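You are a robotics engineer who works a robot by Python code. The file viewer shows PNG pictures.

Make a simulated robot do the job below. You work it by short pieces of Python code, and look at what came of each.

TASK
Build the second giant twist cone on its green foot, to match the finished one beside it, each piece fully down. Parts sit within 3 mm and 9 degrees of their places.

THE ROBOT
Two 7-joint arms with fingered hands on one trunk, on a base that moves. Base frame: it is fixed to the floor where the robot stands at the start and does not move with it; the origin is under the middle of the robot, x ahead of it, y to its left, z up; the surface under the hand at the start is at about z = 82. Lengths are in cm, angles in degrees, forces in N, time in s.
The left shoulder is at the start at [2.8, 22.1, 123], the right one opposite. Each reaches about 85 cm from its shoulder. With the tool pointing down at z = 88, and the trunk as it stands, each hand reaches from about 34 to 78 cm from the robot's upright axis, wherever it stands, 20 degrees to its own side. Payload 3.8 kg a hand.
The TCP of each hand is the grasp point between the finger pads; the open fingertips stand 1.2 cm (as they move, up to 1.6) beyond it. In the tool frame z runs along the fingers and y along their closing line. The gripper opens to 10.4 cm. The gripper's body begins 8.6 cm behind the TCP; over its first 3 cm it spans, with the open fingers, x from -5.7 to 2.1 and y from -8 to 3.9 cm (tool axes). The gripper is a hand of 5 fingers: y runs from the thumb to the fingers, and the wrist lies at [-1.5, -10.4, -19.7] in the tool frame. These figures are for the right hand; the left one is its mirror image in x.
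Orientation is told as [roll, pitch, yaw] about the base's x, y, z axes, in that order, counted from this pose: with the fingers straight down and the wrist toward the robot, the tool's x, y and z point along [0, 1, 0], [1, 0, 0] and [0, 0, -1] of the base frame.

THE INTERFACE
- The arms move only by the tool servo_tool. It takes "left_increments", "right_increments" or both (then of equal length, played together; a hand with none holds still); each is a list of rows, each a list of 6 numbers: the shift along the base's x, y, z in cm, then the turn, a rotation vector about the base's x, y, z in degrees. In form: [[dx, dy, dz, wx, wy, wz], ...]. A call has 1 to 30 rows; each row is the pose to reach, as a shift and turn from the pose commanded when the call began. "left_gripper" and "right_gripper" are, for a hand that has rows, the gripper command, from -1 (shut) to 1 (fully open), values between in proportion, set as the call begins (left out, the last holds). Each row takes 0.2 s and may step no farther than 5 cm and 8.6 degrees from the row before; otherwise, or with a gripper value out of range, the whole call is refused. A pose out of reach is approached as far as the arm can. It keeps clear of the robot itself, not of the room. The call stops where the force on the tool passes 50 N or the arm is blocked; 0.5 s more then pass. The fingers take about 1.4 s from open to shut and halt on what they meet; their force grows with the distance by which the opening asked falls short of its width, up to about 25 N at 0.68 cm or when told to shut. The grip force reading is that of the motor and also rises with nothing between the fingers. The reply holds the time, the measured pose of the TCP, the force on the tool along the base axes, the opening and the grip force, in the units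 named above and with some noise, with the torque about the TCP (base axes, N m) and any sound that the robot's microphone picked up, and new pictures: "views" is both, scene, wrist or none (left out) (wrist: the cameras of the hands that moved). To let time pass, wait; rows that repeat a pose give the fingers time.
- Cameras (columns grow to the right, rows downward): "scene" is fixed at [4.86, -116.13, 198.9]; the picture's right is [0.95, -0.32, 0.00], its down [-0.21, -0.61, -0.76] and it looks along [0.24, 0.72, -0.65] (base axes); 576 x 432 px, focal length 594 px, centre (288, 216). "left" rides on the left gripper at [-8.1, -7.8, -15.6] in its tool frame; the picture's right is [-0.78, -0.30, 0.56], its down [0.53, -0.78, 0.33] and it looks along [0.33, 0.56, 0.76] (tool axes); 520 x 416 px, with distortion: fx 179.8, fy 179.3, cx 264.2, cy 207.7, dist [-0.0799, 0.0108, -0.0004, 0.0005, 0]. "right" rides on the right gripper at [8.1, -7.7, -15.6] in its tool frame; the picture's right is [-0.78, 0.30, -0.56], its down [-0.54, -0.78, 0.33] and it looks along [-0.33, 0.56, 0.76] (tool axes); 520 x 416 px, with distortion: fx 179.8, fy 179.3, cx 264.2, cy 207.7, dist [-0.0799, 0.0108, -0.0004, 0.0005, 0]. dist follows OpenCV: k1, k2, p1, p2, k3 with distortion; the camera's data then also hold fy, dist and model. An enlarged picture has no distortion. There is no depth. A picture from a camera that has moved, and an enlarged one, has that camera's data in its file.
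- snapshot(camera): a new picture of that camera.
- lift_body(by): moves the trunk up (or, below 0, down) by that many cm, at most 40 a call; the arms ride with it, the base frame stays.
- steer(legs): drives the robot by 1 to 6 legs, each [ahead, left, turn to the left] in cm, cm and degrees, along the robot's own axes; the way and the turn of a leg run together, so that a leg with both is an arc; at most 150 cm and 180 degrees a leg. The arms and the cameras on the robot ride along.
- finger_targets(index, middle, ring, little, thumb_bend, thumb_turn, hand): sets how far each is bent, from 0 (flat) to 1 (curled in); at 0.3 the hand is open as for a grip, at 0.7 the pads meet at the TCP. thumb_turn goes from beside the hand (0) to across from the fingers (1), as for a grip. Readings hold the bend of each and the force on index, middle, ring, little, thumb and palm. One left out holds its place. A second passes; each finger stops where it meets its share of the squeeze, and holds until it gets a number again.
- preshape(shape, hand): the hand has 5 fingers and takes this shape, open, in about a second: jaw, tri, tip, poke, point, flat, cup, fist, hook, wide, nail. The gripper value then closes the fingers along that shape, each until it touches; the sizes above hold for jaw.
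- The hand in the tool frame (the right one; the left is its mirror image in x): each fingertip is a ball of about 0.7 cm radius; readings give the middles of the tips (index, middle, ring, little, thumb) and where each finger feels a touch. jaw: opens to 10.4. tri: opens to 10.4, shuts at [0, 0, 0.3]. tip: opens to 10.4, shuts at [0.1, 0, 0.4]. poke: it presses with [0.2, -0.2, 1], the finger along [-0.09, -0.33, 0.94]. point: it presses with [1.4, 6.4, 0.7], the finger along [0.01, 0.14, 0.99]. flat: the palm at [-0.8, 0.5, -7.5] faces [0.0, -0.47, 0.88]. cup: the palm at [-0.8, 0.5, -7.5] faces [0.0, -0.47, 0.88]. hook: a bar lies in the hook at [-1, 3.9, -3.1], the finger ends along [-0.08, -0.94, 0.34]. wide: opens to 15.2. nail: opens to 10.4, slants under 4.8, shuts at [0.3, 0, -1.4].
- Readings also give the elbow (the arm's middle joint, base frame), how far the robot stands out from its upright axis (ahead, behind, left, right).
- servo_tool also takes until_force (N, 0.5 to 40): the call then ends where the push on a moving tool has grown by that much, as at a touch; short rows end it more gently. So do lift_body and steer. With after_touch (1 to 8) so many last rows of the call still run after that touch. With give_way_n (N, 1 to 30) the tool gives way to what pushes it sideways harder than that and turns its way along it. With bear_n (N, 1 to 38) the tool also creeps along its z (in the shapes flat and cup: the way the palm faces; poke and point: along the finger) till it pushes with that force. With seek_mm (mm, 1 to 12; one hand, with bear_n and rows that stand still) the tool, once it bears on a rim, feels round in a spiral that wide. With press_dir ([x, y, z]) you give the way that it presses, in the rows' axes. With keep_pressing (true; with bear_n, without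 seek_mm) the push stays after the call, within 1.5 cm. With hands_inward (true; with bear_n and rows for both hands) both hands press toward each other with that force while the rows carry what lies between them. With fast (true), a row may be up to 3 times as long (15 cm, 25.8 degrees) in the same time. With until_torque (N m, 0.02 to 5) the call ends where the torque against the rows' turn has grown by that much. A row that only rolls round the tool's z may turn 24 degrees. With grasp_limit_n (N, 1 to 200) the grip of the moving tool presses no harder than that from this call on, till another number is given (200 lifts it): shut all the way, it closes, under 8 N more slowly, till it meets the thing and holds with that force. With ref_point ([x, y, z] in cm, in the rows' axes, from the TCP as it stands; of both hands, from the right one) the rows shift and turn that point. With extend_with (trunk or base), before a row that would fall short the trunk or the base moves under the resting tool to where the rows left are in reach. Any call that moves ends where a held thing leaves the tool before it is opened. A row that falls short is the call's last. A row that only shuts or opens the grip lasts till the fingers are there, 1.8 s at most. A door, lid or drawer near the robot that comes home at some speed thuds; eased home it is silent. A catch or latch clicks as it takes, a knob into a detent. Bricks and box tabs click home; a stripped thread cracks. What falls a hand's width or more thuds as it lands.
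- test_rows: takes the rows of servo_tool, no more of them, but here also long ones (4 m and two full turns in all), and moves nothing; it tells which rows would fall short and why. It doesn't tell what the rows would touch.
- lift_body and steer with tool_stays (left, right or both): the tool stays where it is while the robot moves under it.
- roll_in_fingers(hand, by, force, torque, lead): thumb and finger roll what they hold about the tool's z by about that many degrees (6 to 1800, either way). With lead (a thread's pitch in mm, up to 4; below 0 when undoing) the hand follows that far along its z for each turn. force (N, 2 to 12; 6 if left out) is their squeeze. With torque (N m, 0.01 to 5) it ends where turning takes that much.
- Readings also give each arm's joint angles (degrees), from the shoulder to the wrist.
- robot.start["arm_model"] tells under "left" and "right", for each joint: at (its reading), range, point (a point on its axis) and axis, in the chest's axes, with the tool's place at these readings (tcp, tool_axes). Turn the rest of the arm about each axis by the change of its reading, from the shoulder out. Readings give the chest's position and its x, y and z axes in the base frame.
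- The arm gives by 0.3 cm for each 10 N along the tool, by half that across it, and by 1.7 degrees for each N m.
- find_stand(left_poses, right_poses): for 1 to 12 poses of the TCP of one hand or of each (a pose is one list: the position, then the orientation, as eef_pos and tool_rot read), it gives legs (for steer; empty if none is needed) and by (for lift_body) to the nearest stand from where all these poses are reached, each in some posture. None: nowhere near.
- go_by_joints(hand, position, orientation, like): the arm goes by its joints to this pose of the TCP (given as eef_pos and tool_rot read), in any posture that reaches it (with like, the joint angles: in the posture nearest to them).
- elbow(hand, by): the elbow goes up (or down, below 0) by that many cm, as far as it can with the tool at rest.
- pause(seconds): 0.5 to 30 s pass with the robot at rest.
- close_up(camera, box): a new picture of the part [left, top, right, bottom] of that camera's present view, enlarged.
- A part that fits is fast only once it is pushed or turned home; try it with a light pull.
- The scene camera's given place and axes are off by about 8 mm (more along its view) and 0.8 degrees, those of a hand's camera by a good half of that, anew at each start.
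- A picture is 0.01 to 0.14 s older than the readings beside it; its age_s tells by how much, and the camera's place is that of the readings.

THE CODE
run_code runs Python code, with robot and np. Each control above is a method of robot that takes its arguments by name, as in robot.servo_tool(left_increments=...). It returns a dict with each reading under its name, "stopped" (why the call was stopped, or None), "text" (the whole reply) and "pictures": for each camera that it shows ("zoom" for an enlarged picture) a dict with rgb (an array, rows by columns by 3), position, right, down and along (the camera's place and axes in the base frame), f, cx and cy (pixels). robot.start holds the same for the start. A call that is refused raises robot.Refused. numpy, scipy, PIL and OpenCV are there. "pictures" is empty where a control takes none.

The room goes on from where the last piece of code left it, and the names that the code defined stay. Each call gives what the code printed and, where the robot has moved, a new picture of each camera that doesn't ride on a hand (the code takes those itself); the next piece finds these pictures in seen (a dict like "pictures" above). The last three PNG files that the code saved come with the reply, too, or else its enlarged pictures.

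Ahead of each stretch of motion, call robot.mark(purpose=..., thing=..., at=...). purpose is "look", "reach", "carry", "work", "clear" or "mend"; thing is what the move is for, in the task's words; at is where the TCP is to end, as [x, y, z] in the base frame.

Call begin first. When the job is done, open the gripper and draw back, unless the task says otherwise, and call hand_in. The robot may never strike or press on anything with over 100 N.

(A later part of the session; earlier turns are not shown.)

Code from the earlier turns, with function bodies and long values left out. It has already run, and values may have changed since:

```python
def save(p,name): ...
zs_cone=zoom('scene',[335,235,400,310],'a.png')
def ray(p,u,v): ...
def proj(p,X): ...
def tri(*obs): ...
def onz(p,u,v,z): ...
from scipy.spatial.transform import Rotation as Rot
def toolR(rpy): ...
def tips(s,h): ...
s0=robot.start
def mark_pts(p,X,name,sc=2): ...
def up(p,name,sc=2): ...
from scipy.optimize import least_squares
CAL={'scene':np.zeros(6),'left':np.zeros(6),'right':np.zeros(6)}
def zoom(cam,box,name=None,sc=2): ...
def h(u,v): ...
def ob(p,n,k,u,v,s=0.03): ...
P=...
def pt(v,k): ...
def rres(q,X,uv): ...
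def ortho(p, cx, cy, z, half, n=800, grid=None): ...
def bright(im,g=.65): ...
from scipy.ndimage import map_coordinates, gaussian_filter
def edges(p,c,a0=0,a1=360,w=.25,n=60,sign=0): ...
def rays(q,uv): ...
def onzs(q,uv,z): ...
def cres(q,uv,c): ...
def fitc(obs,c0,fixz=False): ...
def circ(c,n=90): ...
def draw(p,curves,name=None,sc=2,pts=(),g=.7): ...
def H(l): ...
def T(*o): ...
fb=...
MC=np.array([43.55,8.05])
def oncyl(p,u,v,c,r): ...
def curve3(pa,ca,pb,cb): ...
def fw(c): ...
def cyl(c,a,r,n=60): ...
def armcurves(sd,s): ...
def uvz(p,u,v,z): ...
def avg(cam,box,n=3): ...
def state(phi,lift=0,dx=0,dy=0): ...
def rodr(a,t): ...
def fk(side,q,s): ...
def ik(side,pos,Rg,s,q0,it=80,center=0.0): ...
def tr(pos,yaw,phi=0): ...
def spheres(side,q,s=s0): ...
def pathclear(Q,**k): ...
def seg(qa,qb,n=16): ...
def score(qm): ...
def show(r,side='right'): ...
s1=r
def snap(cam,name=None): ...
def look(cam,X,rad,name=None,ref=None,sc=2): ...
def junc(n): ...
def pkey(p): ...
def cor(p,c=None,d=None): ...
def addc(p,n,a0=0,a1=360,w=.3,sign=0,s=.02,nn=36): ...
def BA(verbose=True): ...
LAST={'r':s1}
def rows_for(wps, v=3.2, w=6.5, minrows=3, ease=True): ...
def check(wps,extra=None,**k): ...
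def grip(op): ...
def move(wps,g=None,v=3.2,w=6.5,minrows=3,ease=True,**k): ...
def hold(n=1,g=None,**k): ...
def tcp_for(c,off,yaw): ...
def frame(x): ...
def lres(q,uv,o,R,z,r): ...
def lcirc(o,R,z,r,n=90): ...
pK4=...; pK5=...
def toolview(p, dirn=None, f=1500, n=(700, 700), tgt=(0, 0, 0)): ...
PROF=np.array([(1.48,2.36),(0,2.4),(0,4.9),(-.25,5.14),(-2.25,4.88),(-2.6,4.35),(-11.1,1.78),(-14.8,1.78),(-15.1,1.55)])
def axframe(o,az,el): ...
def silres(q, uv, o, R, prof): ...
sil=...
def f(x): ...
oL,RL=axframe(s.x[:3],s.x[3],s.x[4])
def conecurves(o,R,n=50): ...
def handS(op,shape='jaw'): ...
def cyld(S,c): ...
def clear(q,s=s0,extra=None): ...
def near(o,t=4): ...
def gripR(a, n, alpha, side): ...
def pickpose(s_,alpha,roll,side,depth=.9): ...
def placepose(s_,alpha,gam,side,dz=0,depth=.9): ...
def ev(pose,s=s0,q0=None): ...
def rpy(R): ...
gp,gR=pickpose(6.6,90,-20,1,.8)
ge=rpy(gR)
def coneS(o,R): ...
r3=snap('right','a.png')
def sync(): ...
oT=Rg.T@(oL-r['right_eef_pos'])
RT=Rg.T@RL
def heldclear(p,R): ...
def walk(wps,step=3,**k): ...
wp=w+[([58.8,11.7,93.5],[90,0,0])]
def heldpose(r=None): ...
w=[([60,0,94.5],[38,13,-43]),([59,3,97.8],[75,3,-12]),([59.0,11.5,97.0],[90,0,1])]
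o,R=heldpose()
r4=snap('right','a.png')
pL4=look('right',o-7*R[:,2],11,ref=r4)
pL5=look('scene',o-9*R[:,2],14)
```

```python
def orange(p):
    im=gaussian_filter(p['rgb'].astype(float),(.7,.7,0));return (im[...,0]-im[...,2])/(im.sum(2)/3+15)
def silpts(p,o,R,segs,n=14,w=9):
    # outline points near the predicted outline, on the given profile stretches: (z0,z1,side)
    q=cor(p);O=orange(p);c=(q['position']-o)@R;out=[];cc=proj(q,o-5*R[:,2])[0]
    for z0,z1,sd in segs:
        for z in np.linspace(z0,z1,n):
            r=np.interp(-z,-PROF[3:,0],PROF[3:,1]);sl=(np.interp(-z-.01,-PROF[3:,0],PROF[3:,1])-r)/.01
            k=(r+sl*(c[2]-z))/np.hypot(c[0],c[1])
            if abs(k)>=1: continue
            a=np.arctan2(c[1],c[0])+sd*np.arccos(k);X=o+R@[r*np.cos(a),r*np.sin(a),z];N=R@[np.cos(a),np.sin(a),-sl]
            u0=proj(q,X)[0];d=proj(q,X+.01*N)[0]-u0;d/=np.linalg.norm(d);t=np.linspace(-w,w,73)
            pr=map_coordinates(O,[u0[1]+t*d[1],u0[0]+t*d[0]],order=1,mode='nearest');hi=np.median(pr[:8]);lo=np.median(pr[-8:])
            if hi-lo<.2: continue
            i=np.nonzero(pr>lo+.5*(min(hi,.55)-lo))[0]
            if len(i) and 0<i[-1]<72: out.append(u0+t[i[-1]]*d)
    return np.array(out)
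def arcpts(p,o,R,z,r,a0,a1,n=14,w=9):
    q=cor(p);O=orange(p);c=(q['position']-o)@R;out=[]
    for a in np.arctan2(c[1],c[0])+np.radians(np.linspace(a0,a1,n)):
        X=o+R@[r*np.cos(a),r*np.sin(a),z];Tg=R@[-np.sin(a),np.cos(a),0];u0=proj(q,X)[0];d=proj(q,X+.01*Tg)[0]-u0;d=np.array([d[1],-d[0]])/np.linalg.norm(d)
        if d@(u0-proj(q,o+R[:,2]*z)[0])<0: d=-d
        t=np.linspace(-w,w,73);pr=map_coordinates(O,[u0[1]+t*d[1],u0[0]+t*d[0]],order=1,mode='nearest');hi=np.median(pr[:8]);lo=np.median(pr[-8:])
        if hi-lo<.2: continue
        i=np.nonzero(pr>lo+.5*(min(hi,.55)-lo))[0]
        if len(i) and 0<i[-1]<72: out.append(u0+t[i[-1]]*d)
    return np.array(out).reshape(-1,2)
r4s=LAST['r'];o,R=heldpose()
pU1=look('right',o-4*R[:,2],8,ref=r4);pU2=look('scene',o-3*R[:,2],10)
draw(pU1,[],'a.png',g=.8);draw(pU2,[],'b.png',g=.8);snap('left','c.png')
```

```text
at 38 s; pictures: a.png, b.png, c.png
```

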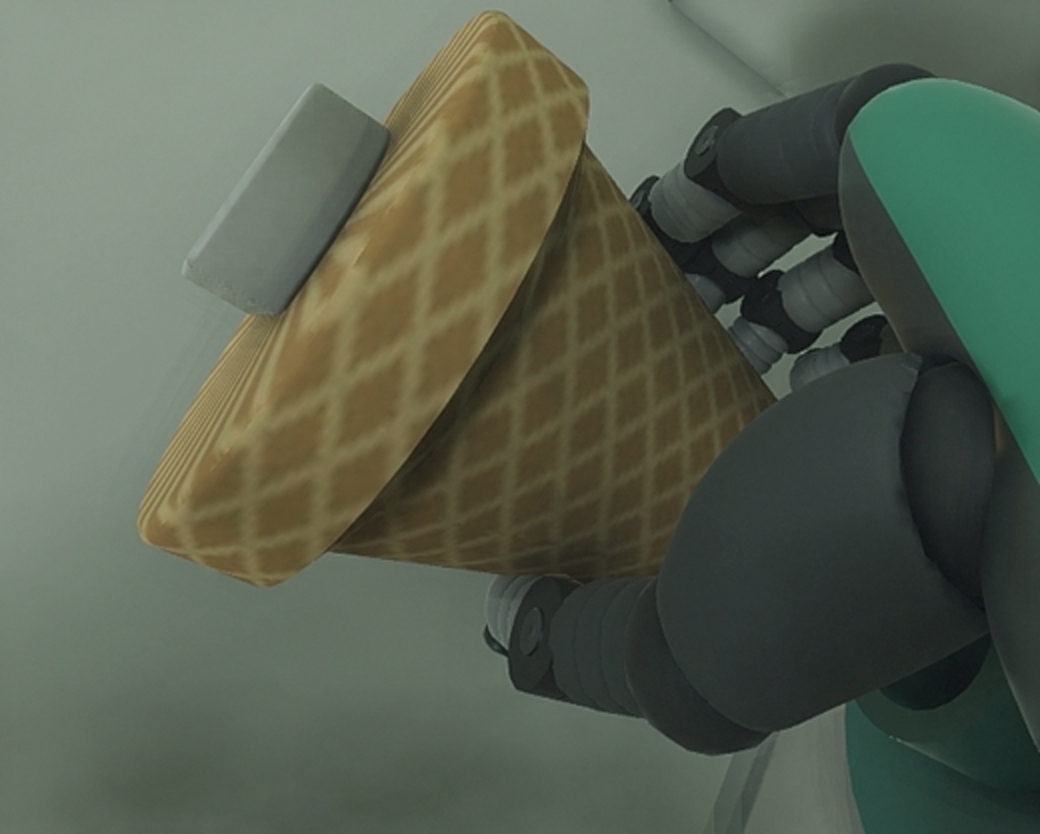

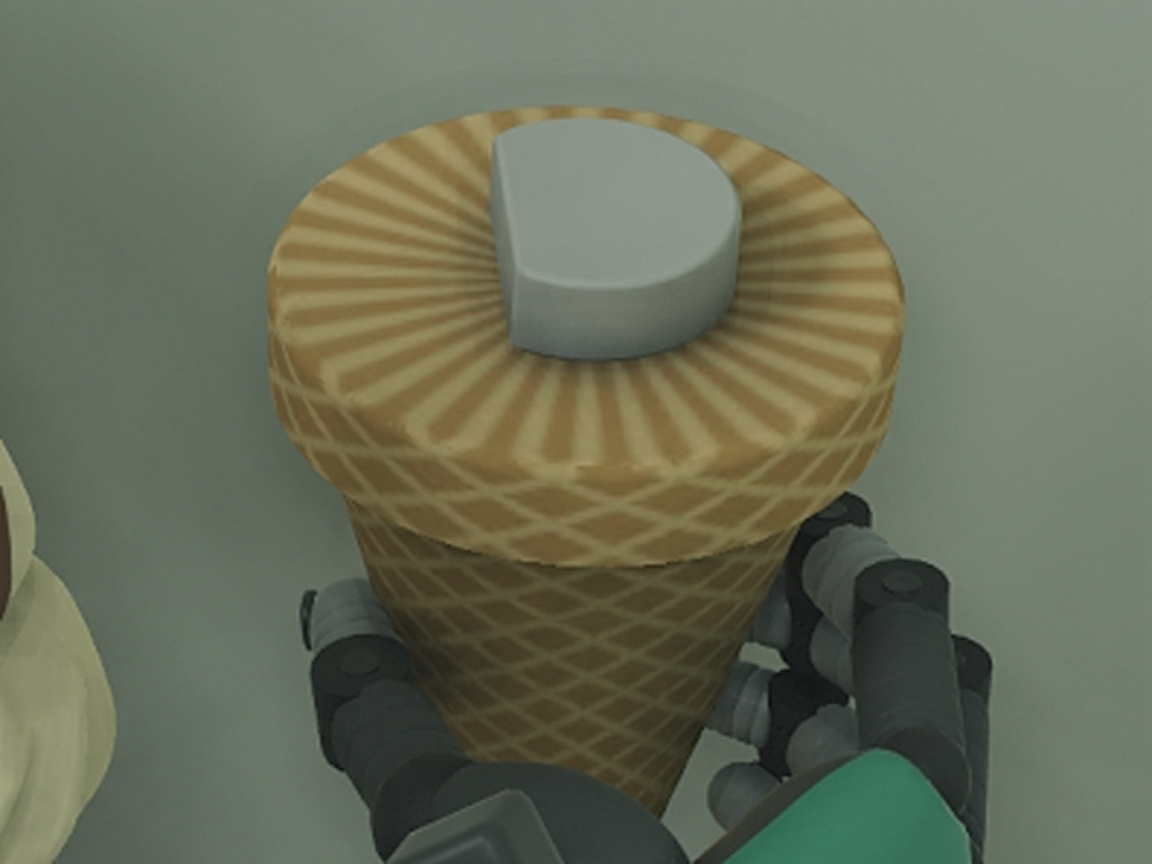

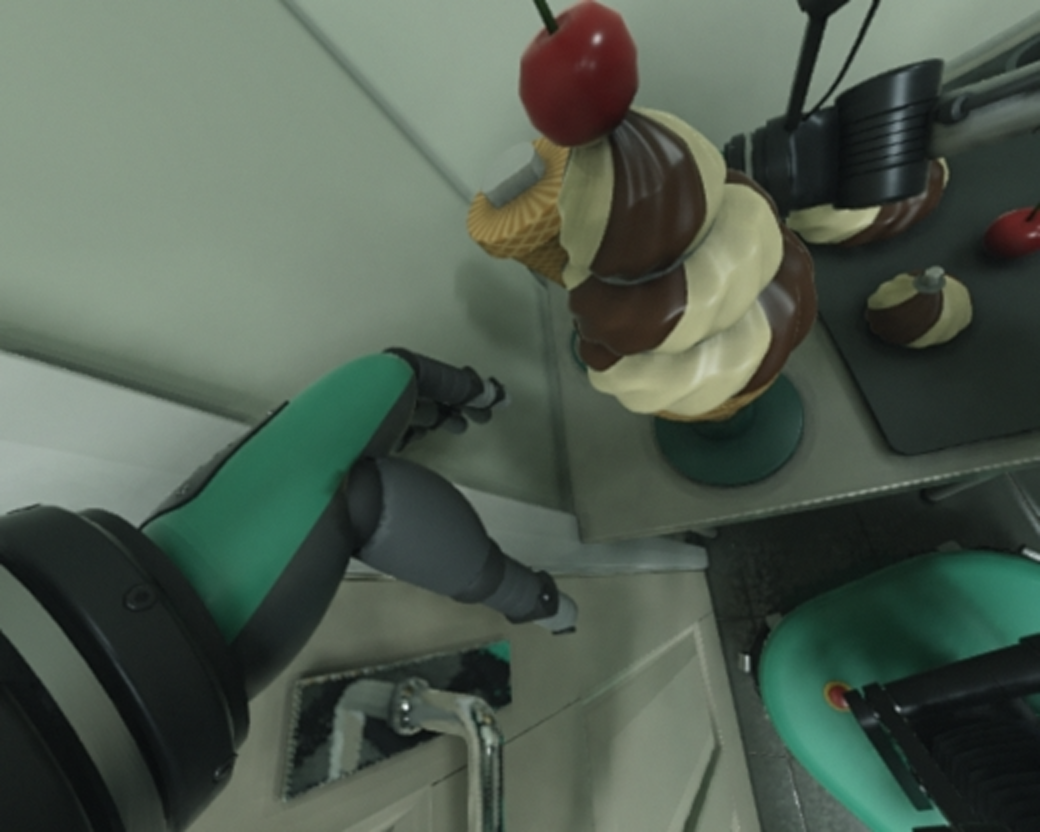

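```python
pU3=look('right',[58.84,11.56,85],7,ref=r4)
print(addc(pK5,'hole',0,360,.3,1),addc(pK4,'hole',0,360,.3,1,s=.08),addc(r3,'hole',0,360,.35,1,s=.04))
BA(False);print(P['hole'].round(2),CAL['right'].round(2),CAL['scene'].round(2))
silU=[(pU1,H([(495,11),(470,22),(430,72),(392,120),(540,41),(582,80),(589,115),(600,162),(650,228),(700,295),(760,378),(240,335),(195,405),(155,477),(137,525),(150,545),(210,568),(262,587),(300,571),(345,554),(420,564),(485,574),(620,579)])),
      (pU2,H([(570,107),(460,120),(370,150),(300,205),(272,265),(269,370),(290,435),(335,485),(350,515),(368,570),(460,748),(680,117),(780,156),(860,212),(903,285),(897,400),(880,450),(845,494),(790,552),(750,635),(700,738),(668,808)]))]
edgU=[(pU1,H([(575,172),(540,250),(495,328),(440,415),(385,488),(345,532)]),4),(pU2,H([(400,528),(480,555),(560,566),(640,566),(720,553),(790,527)]),4),(pU2,H([(535,352),(600,359),(660,351),(710,325)]),1)]
sil0=[(zs_cone,H([(322,330),(400,195),(550,156),(720,195),(815,340),(810,410),(770,500),(715,537),(322,400),(345,460),(395,515),(420,605),(440,675),(690,565),(650,635),(615,695)]))]
def prof(y):
    Q=PROF.copy();Q[3]=y[0:2];Q[2,1]=y[2];Q[4]=y[3:5];Q[5,1]=y[5];Q[6,0]=y[6];Q[5,0]=y[3]-.3;return Q
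y0=np.array([-.25,5.14,4.9,-2.25,4.88,4.35,-11.1])
def f(x):
    Q=prof(x[10:]);o,R=frame(np.r_[x[:5],0]);o2,R2=axframe(x[5:8],x[8],x[9])
    r=[silres(cor(p),uv,o,R,Q)/.03 for p,uv in silU]+[lres(cor(p),uv,o,R,*Q[k])/.05 for p,uv,k in edgU]+[silres(cor(p),uv,o2,R2,Q)/.05 for p,uv in sil]
    return np.concatenate(r+[(x[10:]-y0)/.15])
s=least_squares(f,np.r_[o,0,0,oL,21.4,14.5,y0],loss='soft_l1',diff_step=None,x_scale=1,jac='3-point',max_nfev=25);print(s.x.round(2));print(s.fun.round(1))
sd=np.sqrt(np.diag(np.linalg.pinv(s.jac.T@s.jac)));print(sd.round(2))
oU,RU=frame(np.r_[s.x[:5],0]);PROF=prof(s.x[10:]);print('tip',(oU-15.1*RU[:,2]).round(2),'hole',P['hole'].round(2))
print('flat',T((pU2,497,140),(pU1,186,270)),onz(cor(pU2),*h(499,143),oU[2]+1.45),onz(cor(pU2),*h(522,272),oU[2]+1.45))
draw(pU1,conecurves(oU,RU),'a.png');draw(pU2,conecurves(oU,RU),'b.png');draw(pU3,[circ(P['hole']),circ(fb+[.09,.05,-.1,0])],'c.png',g=.55)
```

```text
(36, 0.007, array([ 0.  , -0.02])) (36, 0.006, array([ 0.12, -0.07])) (36, 0.008, array([ 0.09, -0.15]))
[58.94 11.49 87.09  1.84] [ 0.15 -0.53  0.87 -0.11  0.16  0.38] [-0.14 -0.21 -1.59 -0.58 -0.18  0.07]
[ 59.25  11.31 103.35  -0.06   0.67  70.12   5.67  87.36  21.32  14.28  -0.24   5.17   4.88  -2.07   5.15   4.37 -10.97]
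[ -0.8  -1.2  -4.   -4.   -1.8  -4.3  -1.7  -3.2  -2.8  -2.9  -4.  -12.4   0.1   0.9   6.4   6.1   4.7   3.    0.1   4.4   4.8   5.8  -0.9   0.6  -0.3   0.4
  -1.   -1.8  -2.4  -2.3  -1.3  -0.9  -0.9 -18.9   1.9  -0.   -0.3   1.    1.6   0.4   1.2   2.1   1.9   1.4   2.1  -0.3   0.   -1.2   0.2   0.5   0.1   0.6
   1.2   0.8   0.9   0.7   0.2  -0.6  -0.7  -0.2  -0.3  -0.1   1.8   0.1  -0.6  -0.7   0.4   0.6   0.8  -0.6  -1.7  -0.9   0.4  -0.2  -1.3   0.1  -0.3  -1.
  -0.4   0.9  -0.2   1.6  -0.1  -0.8   0.6  -0.3  -0.2   0.4   0.1  -0.4  -1.8  -0.3  -0.1  -0.9   0.   -1.6  -0.6  -0.9   0.    0.2  -0.1   1.2   1.8   0.1
   0.9]
[0.02 0.03 0.02 0.24 0.19 0.03 0.03 0.05 0.16 0.31 0.04 0.02 0.04 0.03 0.03 0.04 0.11]
tip [59.07 11.3  88.25] hole [58.94 11.49 87.09  1.84]
flat (array([ 58.35,  13.27, 104.92]), [0.04, 0.04]) [ 58.46041863  13.33834012 104.80371733] [ 57.49062027   9.79720926 104.80371733]
at 38 s; pictures: a.png, b.png, c.png
```

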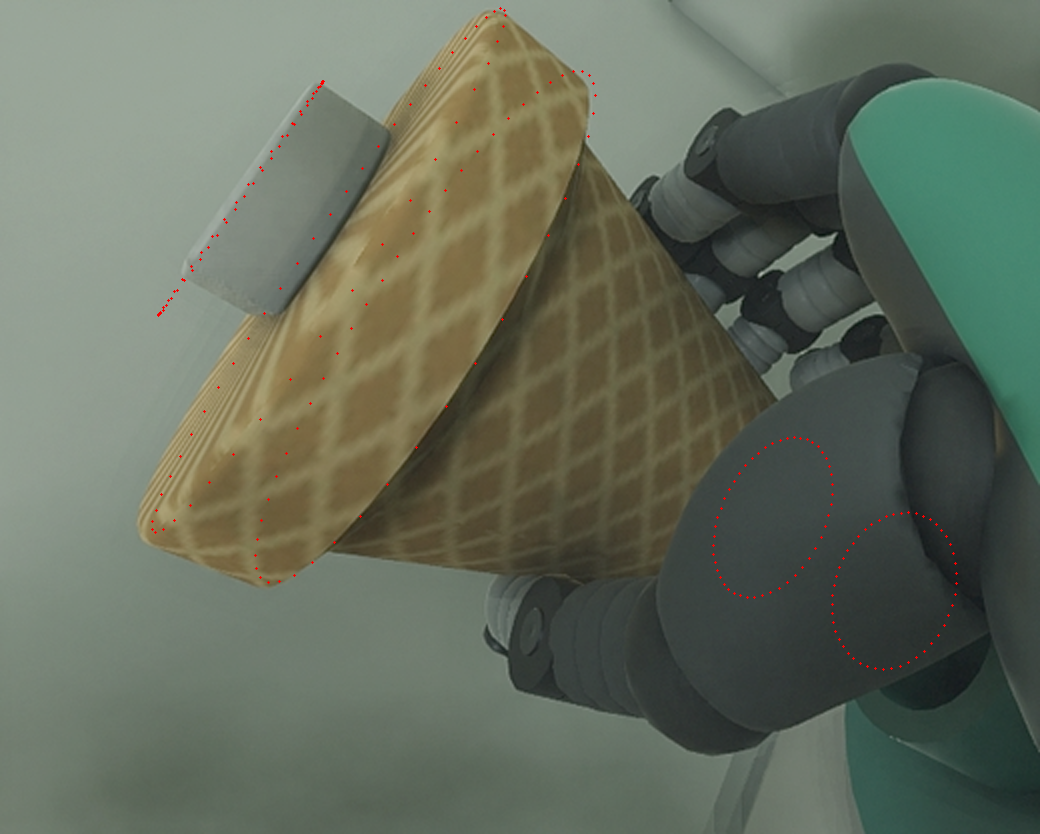

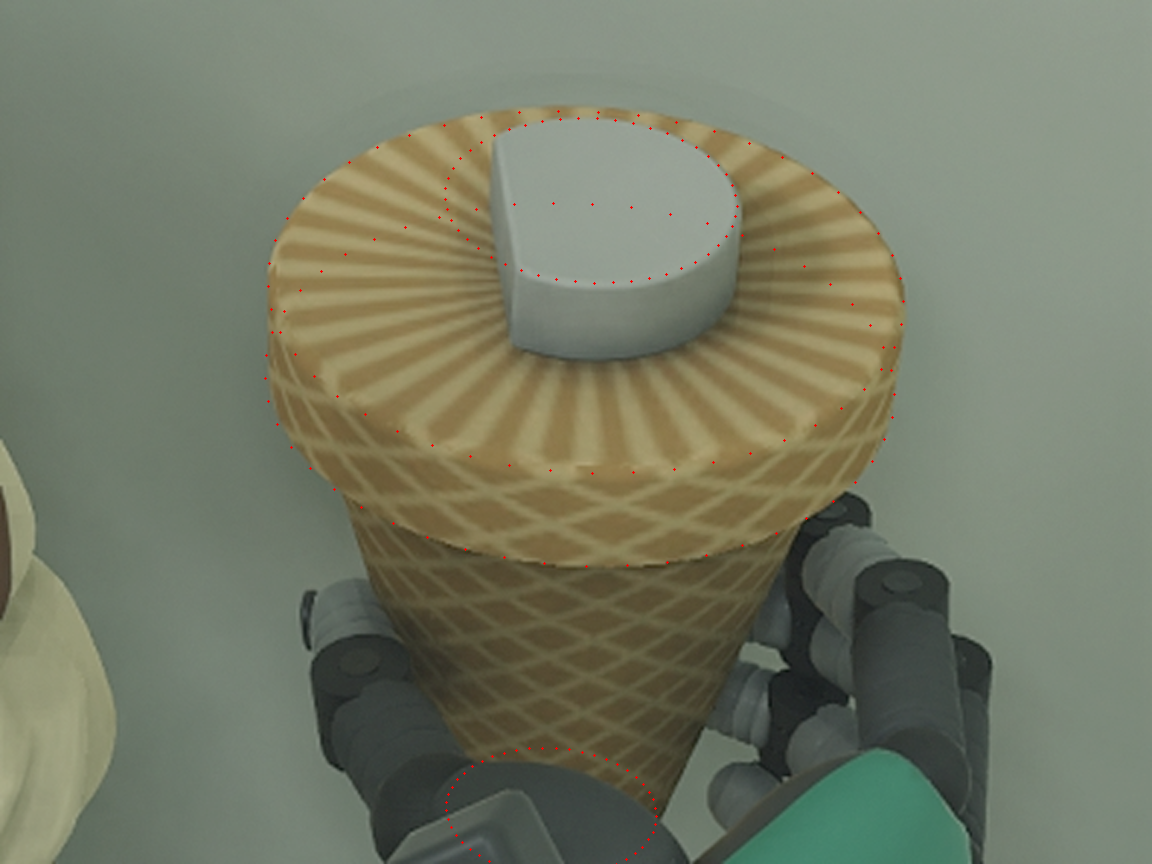

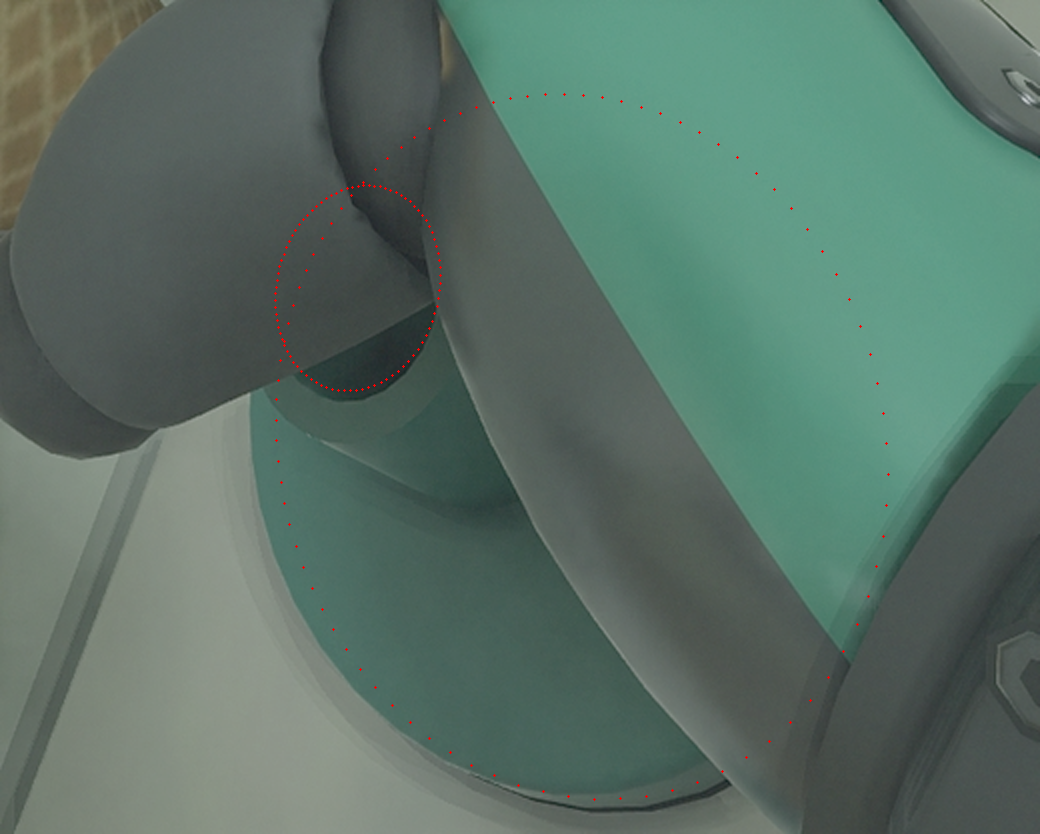

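```python
r=LAST['r'];Rg=toolR(r['right_tool_rot']);oT=Rg.T@(oU-r['right_eef_pos']);RT=Rg.T@RU
sync();Rn=Rot.from_rotvec([.06,-.6,0],degrees=True).as_matrix()@Rg
tipT=oT-15.1*RT[:,2];tgt=np.array([58.92,11.5,84.4])-Rn@tipT;print(tgt,rpy(Rn))
r=move([(tgt+[0,0,3.2],rpy(Rn)),(tgt,rpy(Rn))],v=.5,until_force=3.5)
o,R=heldpose();print('tip',o-15.1*R[:,2])
pU1=look('right',o-8*R[:,2],11);draw(pU1,conecurves(o,R)+[circ(P['hole'])],'a.png',g=.7)
pU2=look('scene',o-7*R[:,2],14);draw(pU2,conecurves(o,R),'b.png',g=.7);snap('left','c.png')
```

```text
[59.0310149  11.73502408 93.11711898] [90.45267086 -0.90068803  0.69944812]
stopped: None t 40.7
   eef_pos [59.01, 11.61, 93.13]
   tool_rot [90.2, -0.9, 0.7]
   wrist_force [-0.7, 0.5, -1.8]
   wrist_torque [0.0, 0.03, 0.0]
   opening 5.25
   gripper_force 13.7
   finger forces [6.5, 5.4, 1.6, 0.0, 13.0, 0.1]
   fingertips [[0.43, 3.49, 0.45], [-1.1, 3.04, 0.34], [-2.82, 2.7, 0.03], [-4.23, 2.83, -1.25], [0.01, -3.67, 0.32]]
   joint angles [44.9, 12.7, -61.4, 57.0, -2.8, 21.7, 133.1]
   elbow [23.15, -25.94, 101.79]
   chest [-1.1, -0.05, 123.02] ['right_touch: [[0.59, 3.14, 0.23], [-0.94, 2.6, 0.28], [-2.71, 2.17, 0.0], -, [0.07, -3.19, 0.17]]']
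   cmd [59.03 11.74 93.12]
tip [58.89933464 11.33654931 84.41399737]
at 41 s; pictures: scene, a.png, b.png, c.png
```

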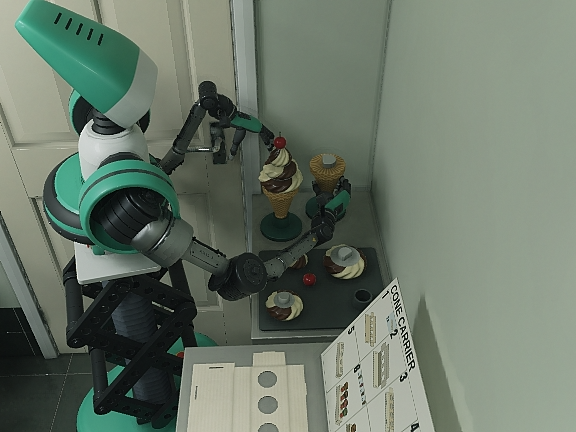

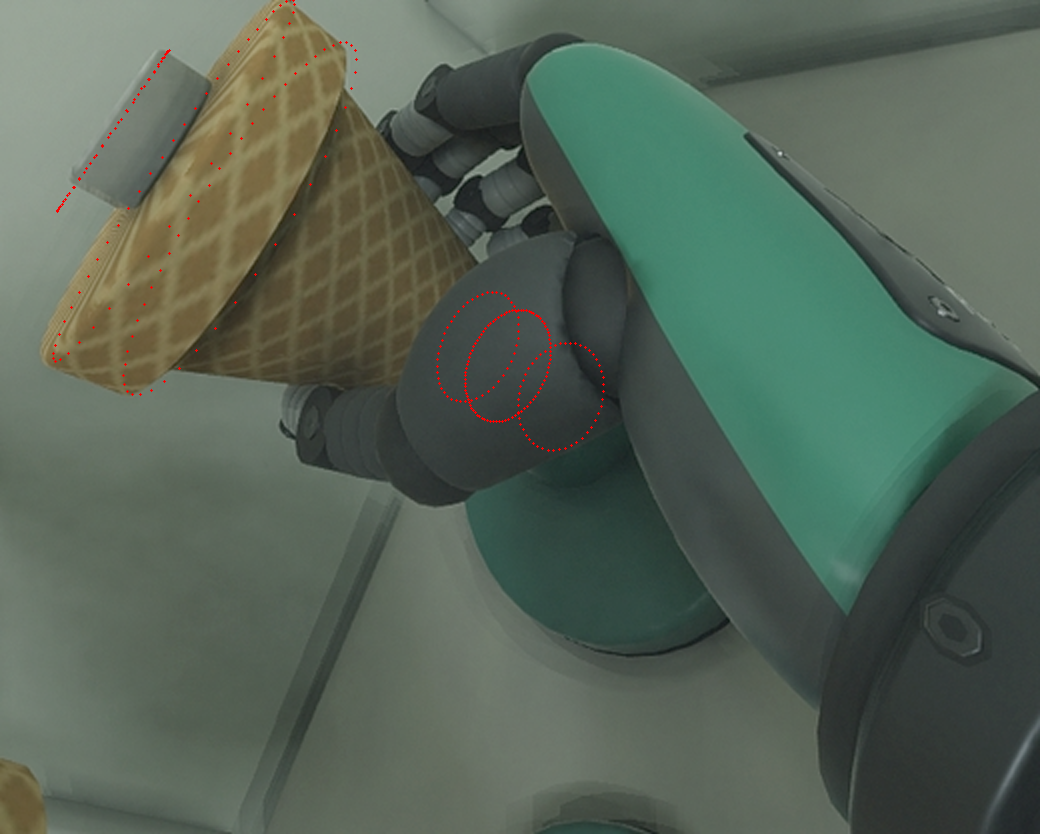

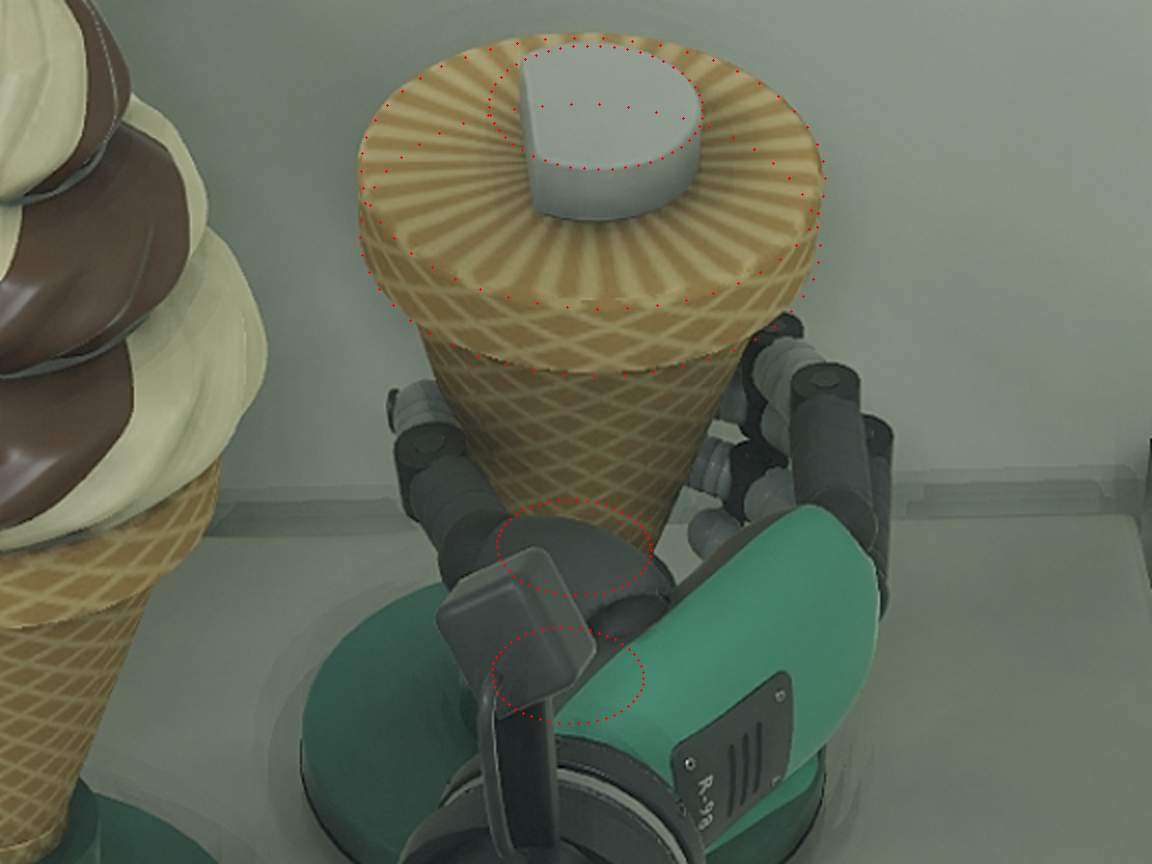

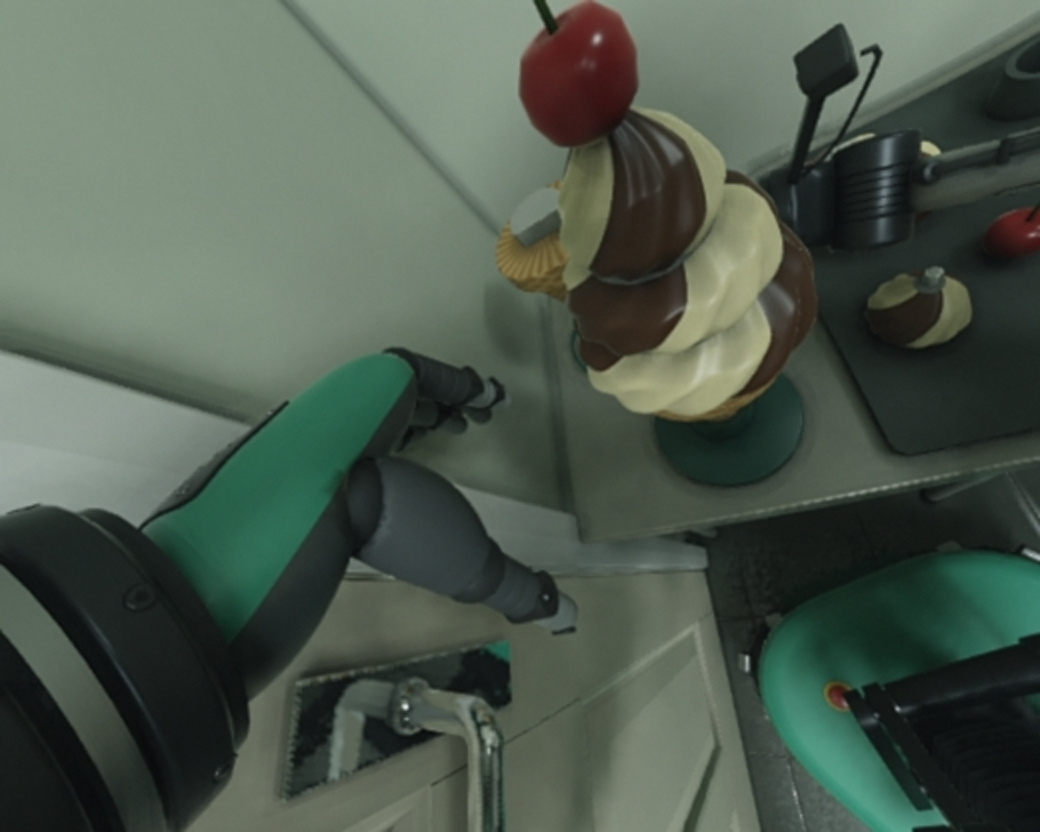

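```python
robot.mark(purpose='clear',thing='waffle cone',at=[58.5,2,98])
r=hold(1,g=grip(9.6))
pU1=look('right',[58.9,11.5,93],11);draw(pU1,conecurves(np.array([58.92,11.5,98.2]),np.eye(3)),'a.png',g=.7)
pU2=look('scene',[51,10,95],15);draw(pU2,conecurves(np.array([58.92,11.5,98.2]),np.eye(3))+conecurves(np.array([*MC,98.2]),np.eye(3)),'b.png',g=.7)
```

```text
stopped: None t 42.3
   eef_pos [59.01, 11.61, 93.18]
   tool_rot [90.1, -0.9, 0.6]
   wrist_force [0.1, -0.3, -0.2]
   wrist_torque [0.01, 0.05, -0.02]
   opening 9.46
   gripper_force 0.1
   finger forces [0.0, 0.0, 0.0, 0.0, 0.0, 0.1]
   fingertips [[0.6, 5.51, 0.38], [-1.09, 5.48, 0.43], [-2.67, 5.69, 0.11], [-4.31, 5.47, -1.8], [-0.04, -5.64, 0.2]]
   joint angles [44.9, 12.7, -61.5, 57.1, -2.8, 21.6, 133.1]
   elbow [23.15, -25.94, 101.79]
   chest [-1.12, -0.06, 123.02] []
at 42 s; pictures: scene, a.png, b.png
```

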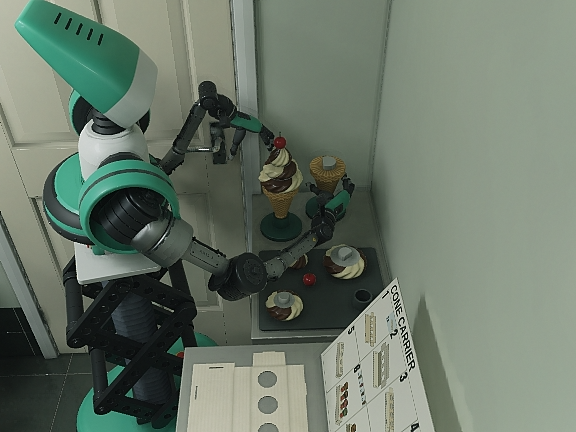

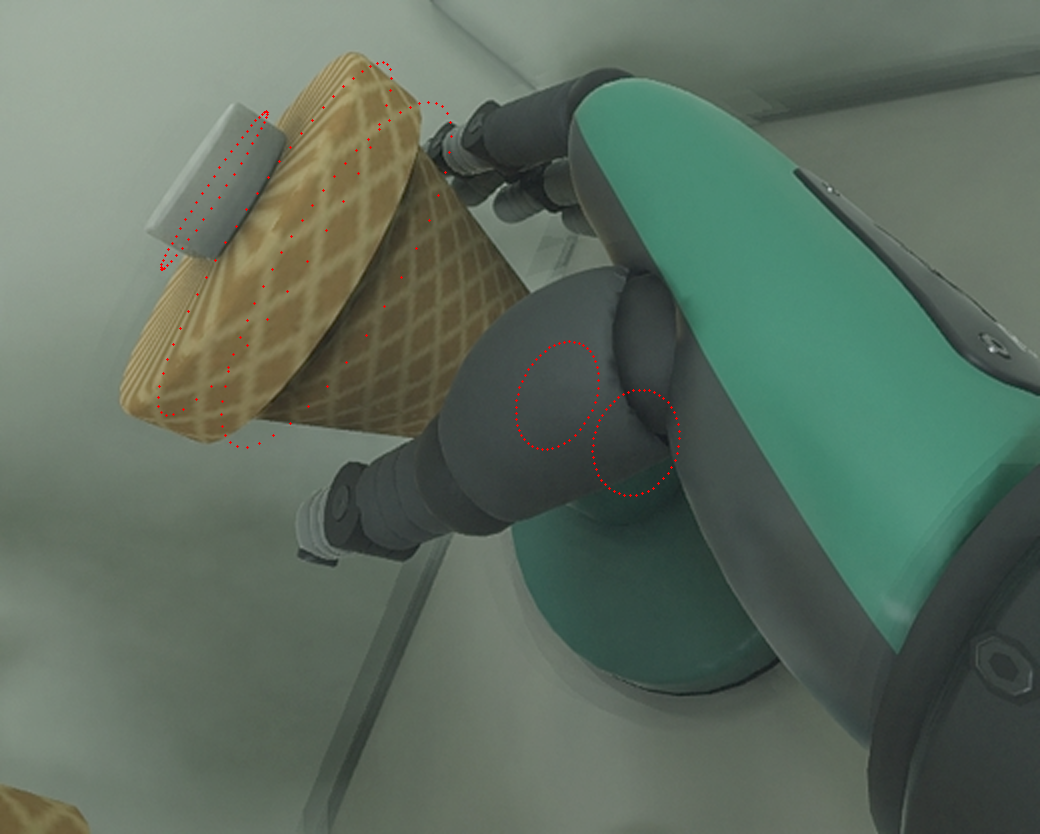

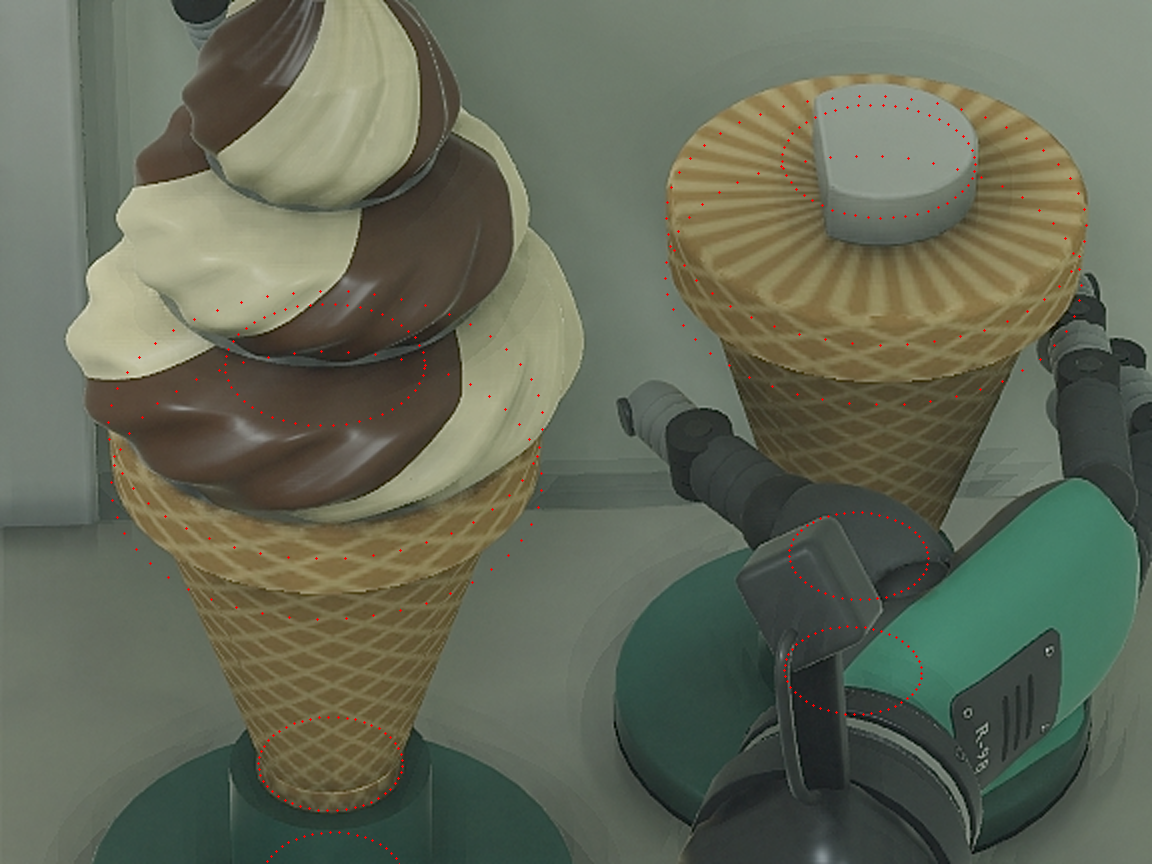

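```python
sync();HS,HN=handS(9.6,'jaw')
KS=coneS(np.array([58.92,11.5,98.9]),np.eye(3));KS=np.vstack([KS,[58.92,11.5,98.3,2.9]])
w=[([59,8.4,94.2],[90,-1,0]),([58.6,3.5,96.8],[86,0,0]),([57,-2,102],[72,0,2])]
rows,Y,Rs=rows_for(w,v=2.5);q=np.array(LAST['r']['right_joint angles']);print(robot.test_rows(right_increments=rows)['text'].split('\n')[0])
for y,R in zip(Y,Rs):
    q,e,m,pts=ik('right',y[:3],R,s0,q);print(y.round(0),q.round(0),near(clear(q,extra=KS),4))
qa=q.copy()
for yaw in (60,80,90):
    qb,e,m,pts=ik('right',[54.5,-13.2,96],toolR([0,0,yaw]),s0,np.array(s1['right_joint angles']))
    Q,Tc,dev,L=seg(qa,qb,21);print(yaw,qb.round(0),round(dev,1),round(L),near(pathclear(Q,extra=KS),9));print(Tc[::3].round(0).tolist())
```

```text
every row is in reach
[59. 10. 94. 90. -1.  0.] [ 44.  15. -61.  60.  -3.  21. 134.] {'model': (3.9, 'thumb'), 'extra': (1.0, 'tip'), 'B': (1.9, 'j6'), 'C': (1.2, 'j6'), 'cherry': (3.2, 'fore'), 'foot': (3.5, 'ring')}
[59.  9. 94. 90. -1.  0.] [ 44.  18. -61.  63.  -2.  20. 135.] {'model': (3.8, 'thumb'), 'extra': (1.4, 'tip'), 'B': (2.0, 'j6'), 'C': (1.7, 'j6'), 'cherry': (3.3, 'fore')}
[59.  7. 95. 90. -1.  0.] [ 45.  22. -62.  67.  -2.  20. 137.] {'extra': (1.8, 'tip'), 'B': (2.3, 'drum'), 'C': (3.1, 'j6'), 'cherry': (2.8, 'j6')}
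[59.  5. 96. 88. -0.  0.] [ 47.  27. -65.  72.  -2.  17. 140.] {'extra': (2.3, 'tip'), 'B': (3.3, 'drum'), 'cherry': (3.4, 'j6')}
[59.  3. 97. 85.  0.  0.] [ 49.  33. -68.  77.  -2.  15. 143.] {'extra': (3.7, 'tip')}
[58.  1. 98. 82.  0.  0.] [ 54.  38. -72.  82.  -2.  12. 147.] {}
[ 58.  -0. 100.  79.   0.   1.] [ 61.  43. -79.  87.  -3.  10. 151.] {}
[ 57.  -1. 101.  75.   0.   2.] [ 68.  47. -86.  90.  -4.   8. 155.] {}
[ 57.  -2. 102.  72.   0.   2.] [ 76.  49. -93.  93.  -4.   8. 158.] {}
60 [ 72.  47. -72.  90.  90. -57. -24.] 8.9 25 {'front': (-3.1, 'ring'), 'model': (6.2, 'tip'), 'extra': (8.3, 'tip'), 'B': (5.7, 'tip')}
[[57.0, -2.0, 102.0], [61.0, -4.0, 103.0], [63.0, -7.0, 102.0], [64.0, -10.0, 100.0], [63.0, -12.0, 98.0], [61.0, -13.0, 96.0], [57.0, -13.0, 96.0]]
80 [ 72.  42. -69.  79. 101. -68. -51.] 11.1 30 {'front': (-5.2, 'ring'), 'model': (6.2, 'tip'), 'extra': (8.3, 'tip'), 'B': (5.4, 'tip')}
[[57.0, -2.0, 102.0], [62.0, -5.0, 102.0], [65.0, -9.0, 101.0], [66.0, -12.0, 98.0], [64.0, -14.0, 96.0], [61.0, -15.0, 94.0], [57.0, -14.0, 95.0]]
90 [ 73.  38. -69.  72. 105. -74. -63.] 12.2 33 {'front': (-6.3, 'ring'), 'model': (6.2, 'tip'), 'extra': (8.3, 'tip'), 'B': (5.4, 'tip'), 'stand': (8.4, 'tip')}
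[[57.0, -2.0, 102.0], [63.0, -5.0, 102.0], [66.0, -9.0, 100.0], [67.0, -13.0, 97.0], [65.0, -15.0, 95.0], [61.0, -16.0, 94.0], [57.0, -15.0, 94.0]]
at 42 s; pictures: scene
```

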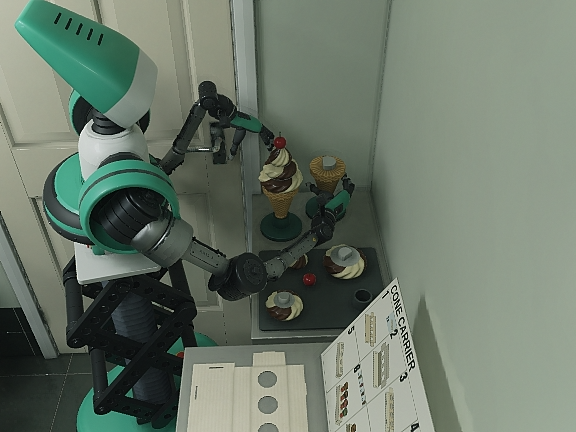

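```python
w1=[([59,8.4,94.2],[90,-1,0]),([58.4,3.5,96.8],[84,0,-3]),([56.5,-2,100],[66,0,-18]),([55,-7,100.5],[42,0,-16])]
w2=[([54.3,-11,99],[14,0,12]),([54.3,-13.2,96],[0,0,55])]
rows,Y,Rs=rows_for(w1+w2,v=2.8,w=7.2);q=np.array(LAST['r']['right_joint angles']);print(len(rows))
sub=rows if len(rows)<=30 else rows[::-1][::2][::-1]
print(robot.test_rows(right_increments=sub)['text'].split('\n')[0])
for i,(y,R) in enumerate(zip(Y,Rs)):
    q,e,m,pts=ik('right',y[:3],R,s0,q)
    if i%2==0 or i==len(Y)-1: print(y.round(0),q.round(0),near(clear(q,extra=KS),4.5))
probe=rows_for(w1+w2+[([54.3,-13.2,90],[0,0,95]),([54.3,-13.2,90],[0,0,-10])],v=4.5,w=8)[0][::-1][::2][::-1];print(len(probe),robot.test_rows(right_increments=probe[:30])['text'].split('\n')[0])
```

```text
27
every row is in reach
[59. 10. 94. 90. -1.  0.] [ 45.  15. -61.  60.  -3.  21. 134.] {'model': (3.9, 'thumb'), 'extra': (1.1, 'tip'), 'B': (1.9, 'j6'), 'C': (1.3, 'j6'), 'cherry': (3.2, 'fore'), 'foot': (3.6, 'ring')}
[59.  7. 95. 90. -1. -0.] [ 44.  21. -62.  66.  -2.  19. 136.] {'model': (3.9, 'thumb'), 'extra': (1.7, 'tip'), 'B': (2.3, 'drum'), 'C': (2.6, 'j6'), 'cherry': (2.8, 'j6')}
[58.  4. 97. 85. -0. -3.] [ 47.  31. -65.  79.  -2.  10. 140.] {'model': (4.0, 'tip'), 'extra': (3.1, 'tip')}
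[ 58.   1.  98.  77.   0. -10.] [ 48.  41. -67.  94.  -2.  -7. 141.] {'model': (3.9, 'tip')}
[ 57.  -2. 100.  66.   0. -18.] [ 57.  49. -75. 107.   6. -27. 139.] {}
[ 56.  -5. 100.  53.   0. -17.] [ 73.  54. -86. 112.  26. -35. 123.] {}
[ 55.  -7. 100.  39.   0. -15.] [ 84.  54. -92. 113.  41. -44. 107.] {}
[ 55.  -9. 100.  27.   0.  -7.] [ 91.  53. -96. 110.  54. -47.  87.] {}
[ 54. -10.  99.  18.   0.   6.] [ 94.  52. -99. 106.  65. -47.  65.] {}
[ 54. -11.  99.  12.   0.  17.] [  96.   51. -101.  103.   72.  -45.   47.] {}
[ 54. -12.  98.   7.   0.  28.] [  96.   51. -101.  101.   78.  -44.   30.] {}
[ 54. -13.  97.   3.   0.  38.] [  95.   51. -101.   98.   85.  -43.   13.] {}
[ 54. -13.  97.   1.   0.  47.] [  93.   50. -100.   96.   92.  -43.   -3.] {}
[ 54. -13.  96.   0.   0.  55.] [ 91.  50. -98.  93.  98. -44. -17.] {}
30 every row is in reach
at 42 s; pictures: scene
```

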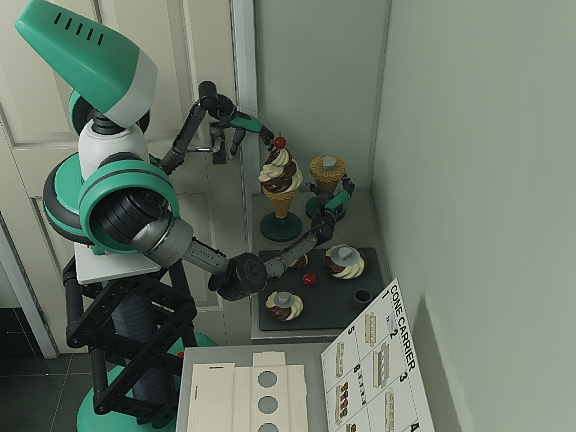

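```python
robot.mark(purpose='reach',thing='large swirl tier',at=[54.9,-13.2,83.5])
r=move(w1+w2,v=2.8,w=7.2)
r=robot.preshape(shape='wide',hand='right');LAST['r']=r;show(r)
r5=snap('right','a.png')
pS=look('scene',[51,10,97],17,'b.png')
pR=look('right',[58.9,11.5,97],7,'c.png',ref=r5)
```

```text
stopped: None t 48.2
   eef_pos [54.35, -13.12, 95.88]
   tool_rot [0.4, -0.2, 55.0]
   wrist_force [0.1, -0.1, -0.6]
   wrist_torque [0.02, -0.02, -0.03]
   opening 9.52
   gripper_force 0.1
   finger forces [0.0, 0.0, 0.0, 0.0, 0.0, 0.0]
   fingertips [[0.6, 5.51, 0.38], [-1.05, 5.59, 0.46], [-2.67, 5.69, 0.11], [-4.19, 5.44, -1.74], [-0.04, -5.64, 0.2]]
   joint angles [91.5, 49.5, -99.0, 92.2, 99.2, -43.6, -17.4]
   elbow [24.22, -42.17, 121.61]
   chest [-0.99, 0.05, 123.19] []
   cmd [ 54.3 -13.2  96. ]
stopped: None t 49.1
   eef_pos [54.38, -13.07, 95.93]
   tool_rot [0.4, -0.2, 55.0]
   wrist_force [-0.5, 0.1, -1.5]
   wrist_torque [0.0, 0.0, -0.02]
   opening 15.15
   gripper_force 0.1
   finger forces [0.1, 0.0, 0.0, 0.1, 0.1, 0.0]
   fingertips [[0.56, 8.15, -1.47], [-1.06, 8.21, -1.28], [-2.81, 8.14, -1.38], [-4.49, 7.53, -3.47], [-0.06, -8.29, -1.36]]
   joint angles [91.6, 49.4, -99.0, 92.2, 99.2, -43.6, -17.4]
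   elbow [24.22, -42.17, 121.61]
   chest [-0.99, 0.06, 123.19] []
at 49 s; pictures: scene, a.png, b.png, c.png
```

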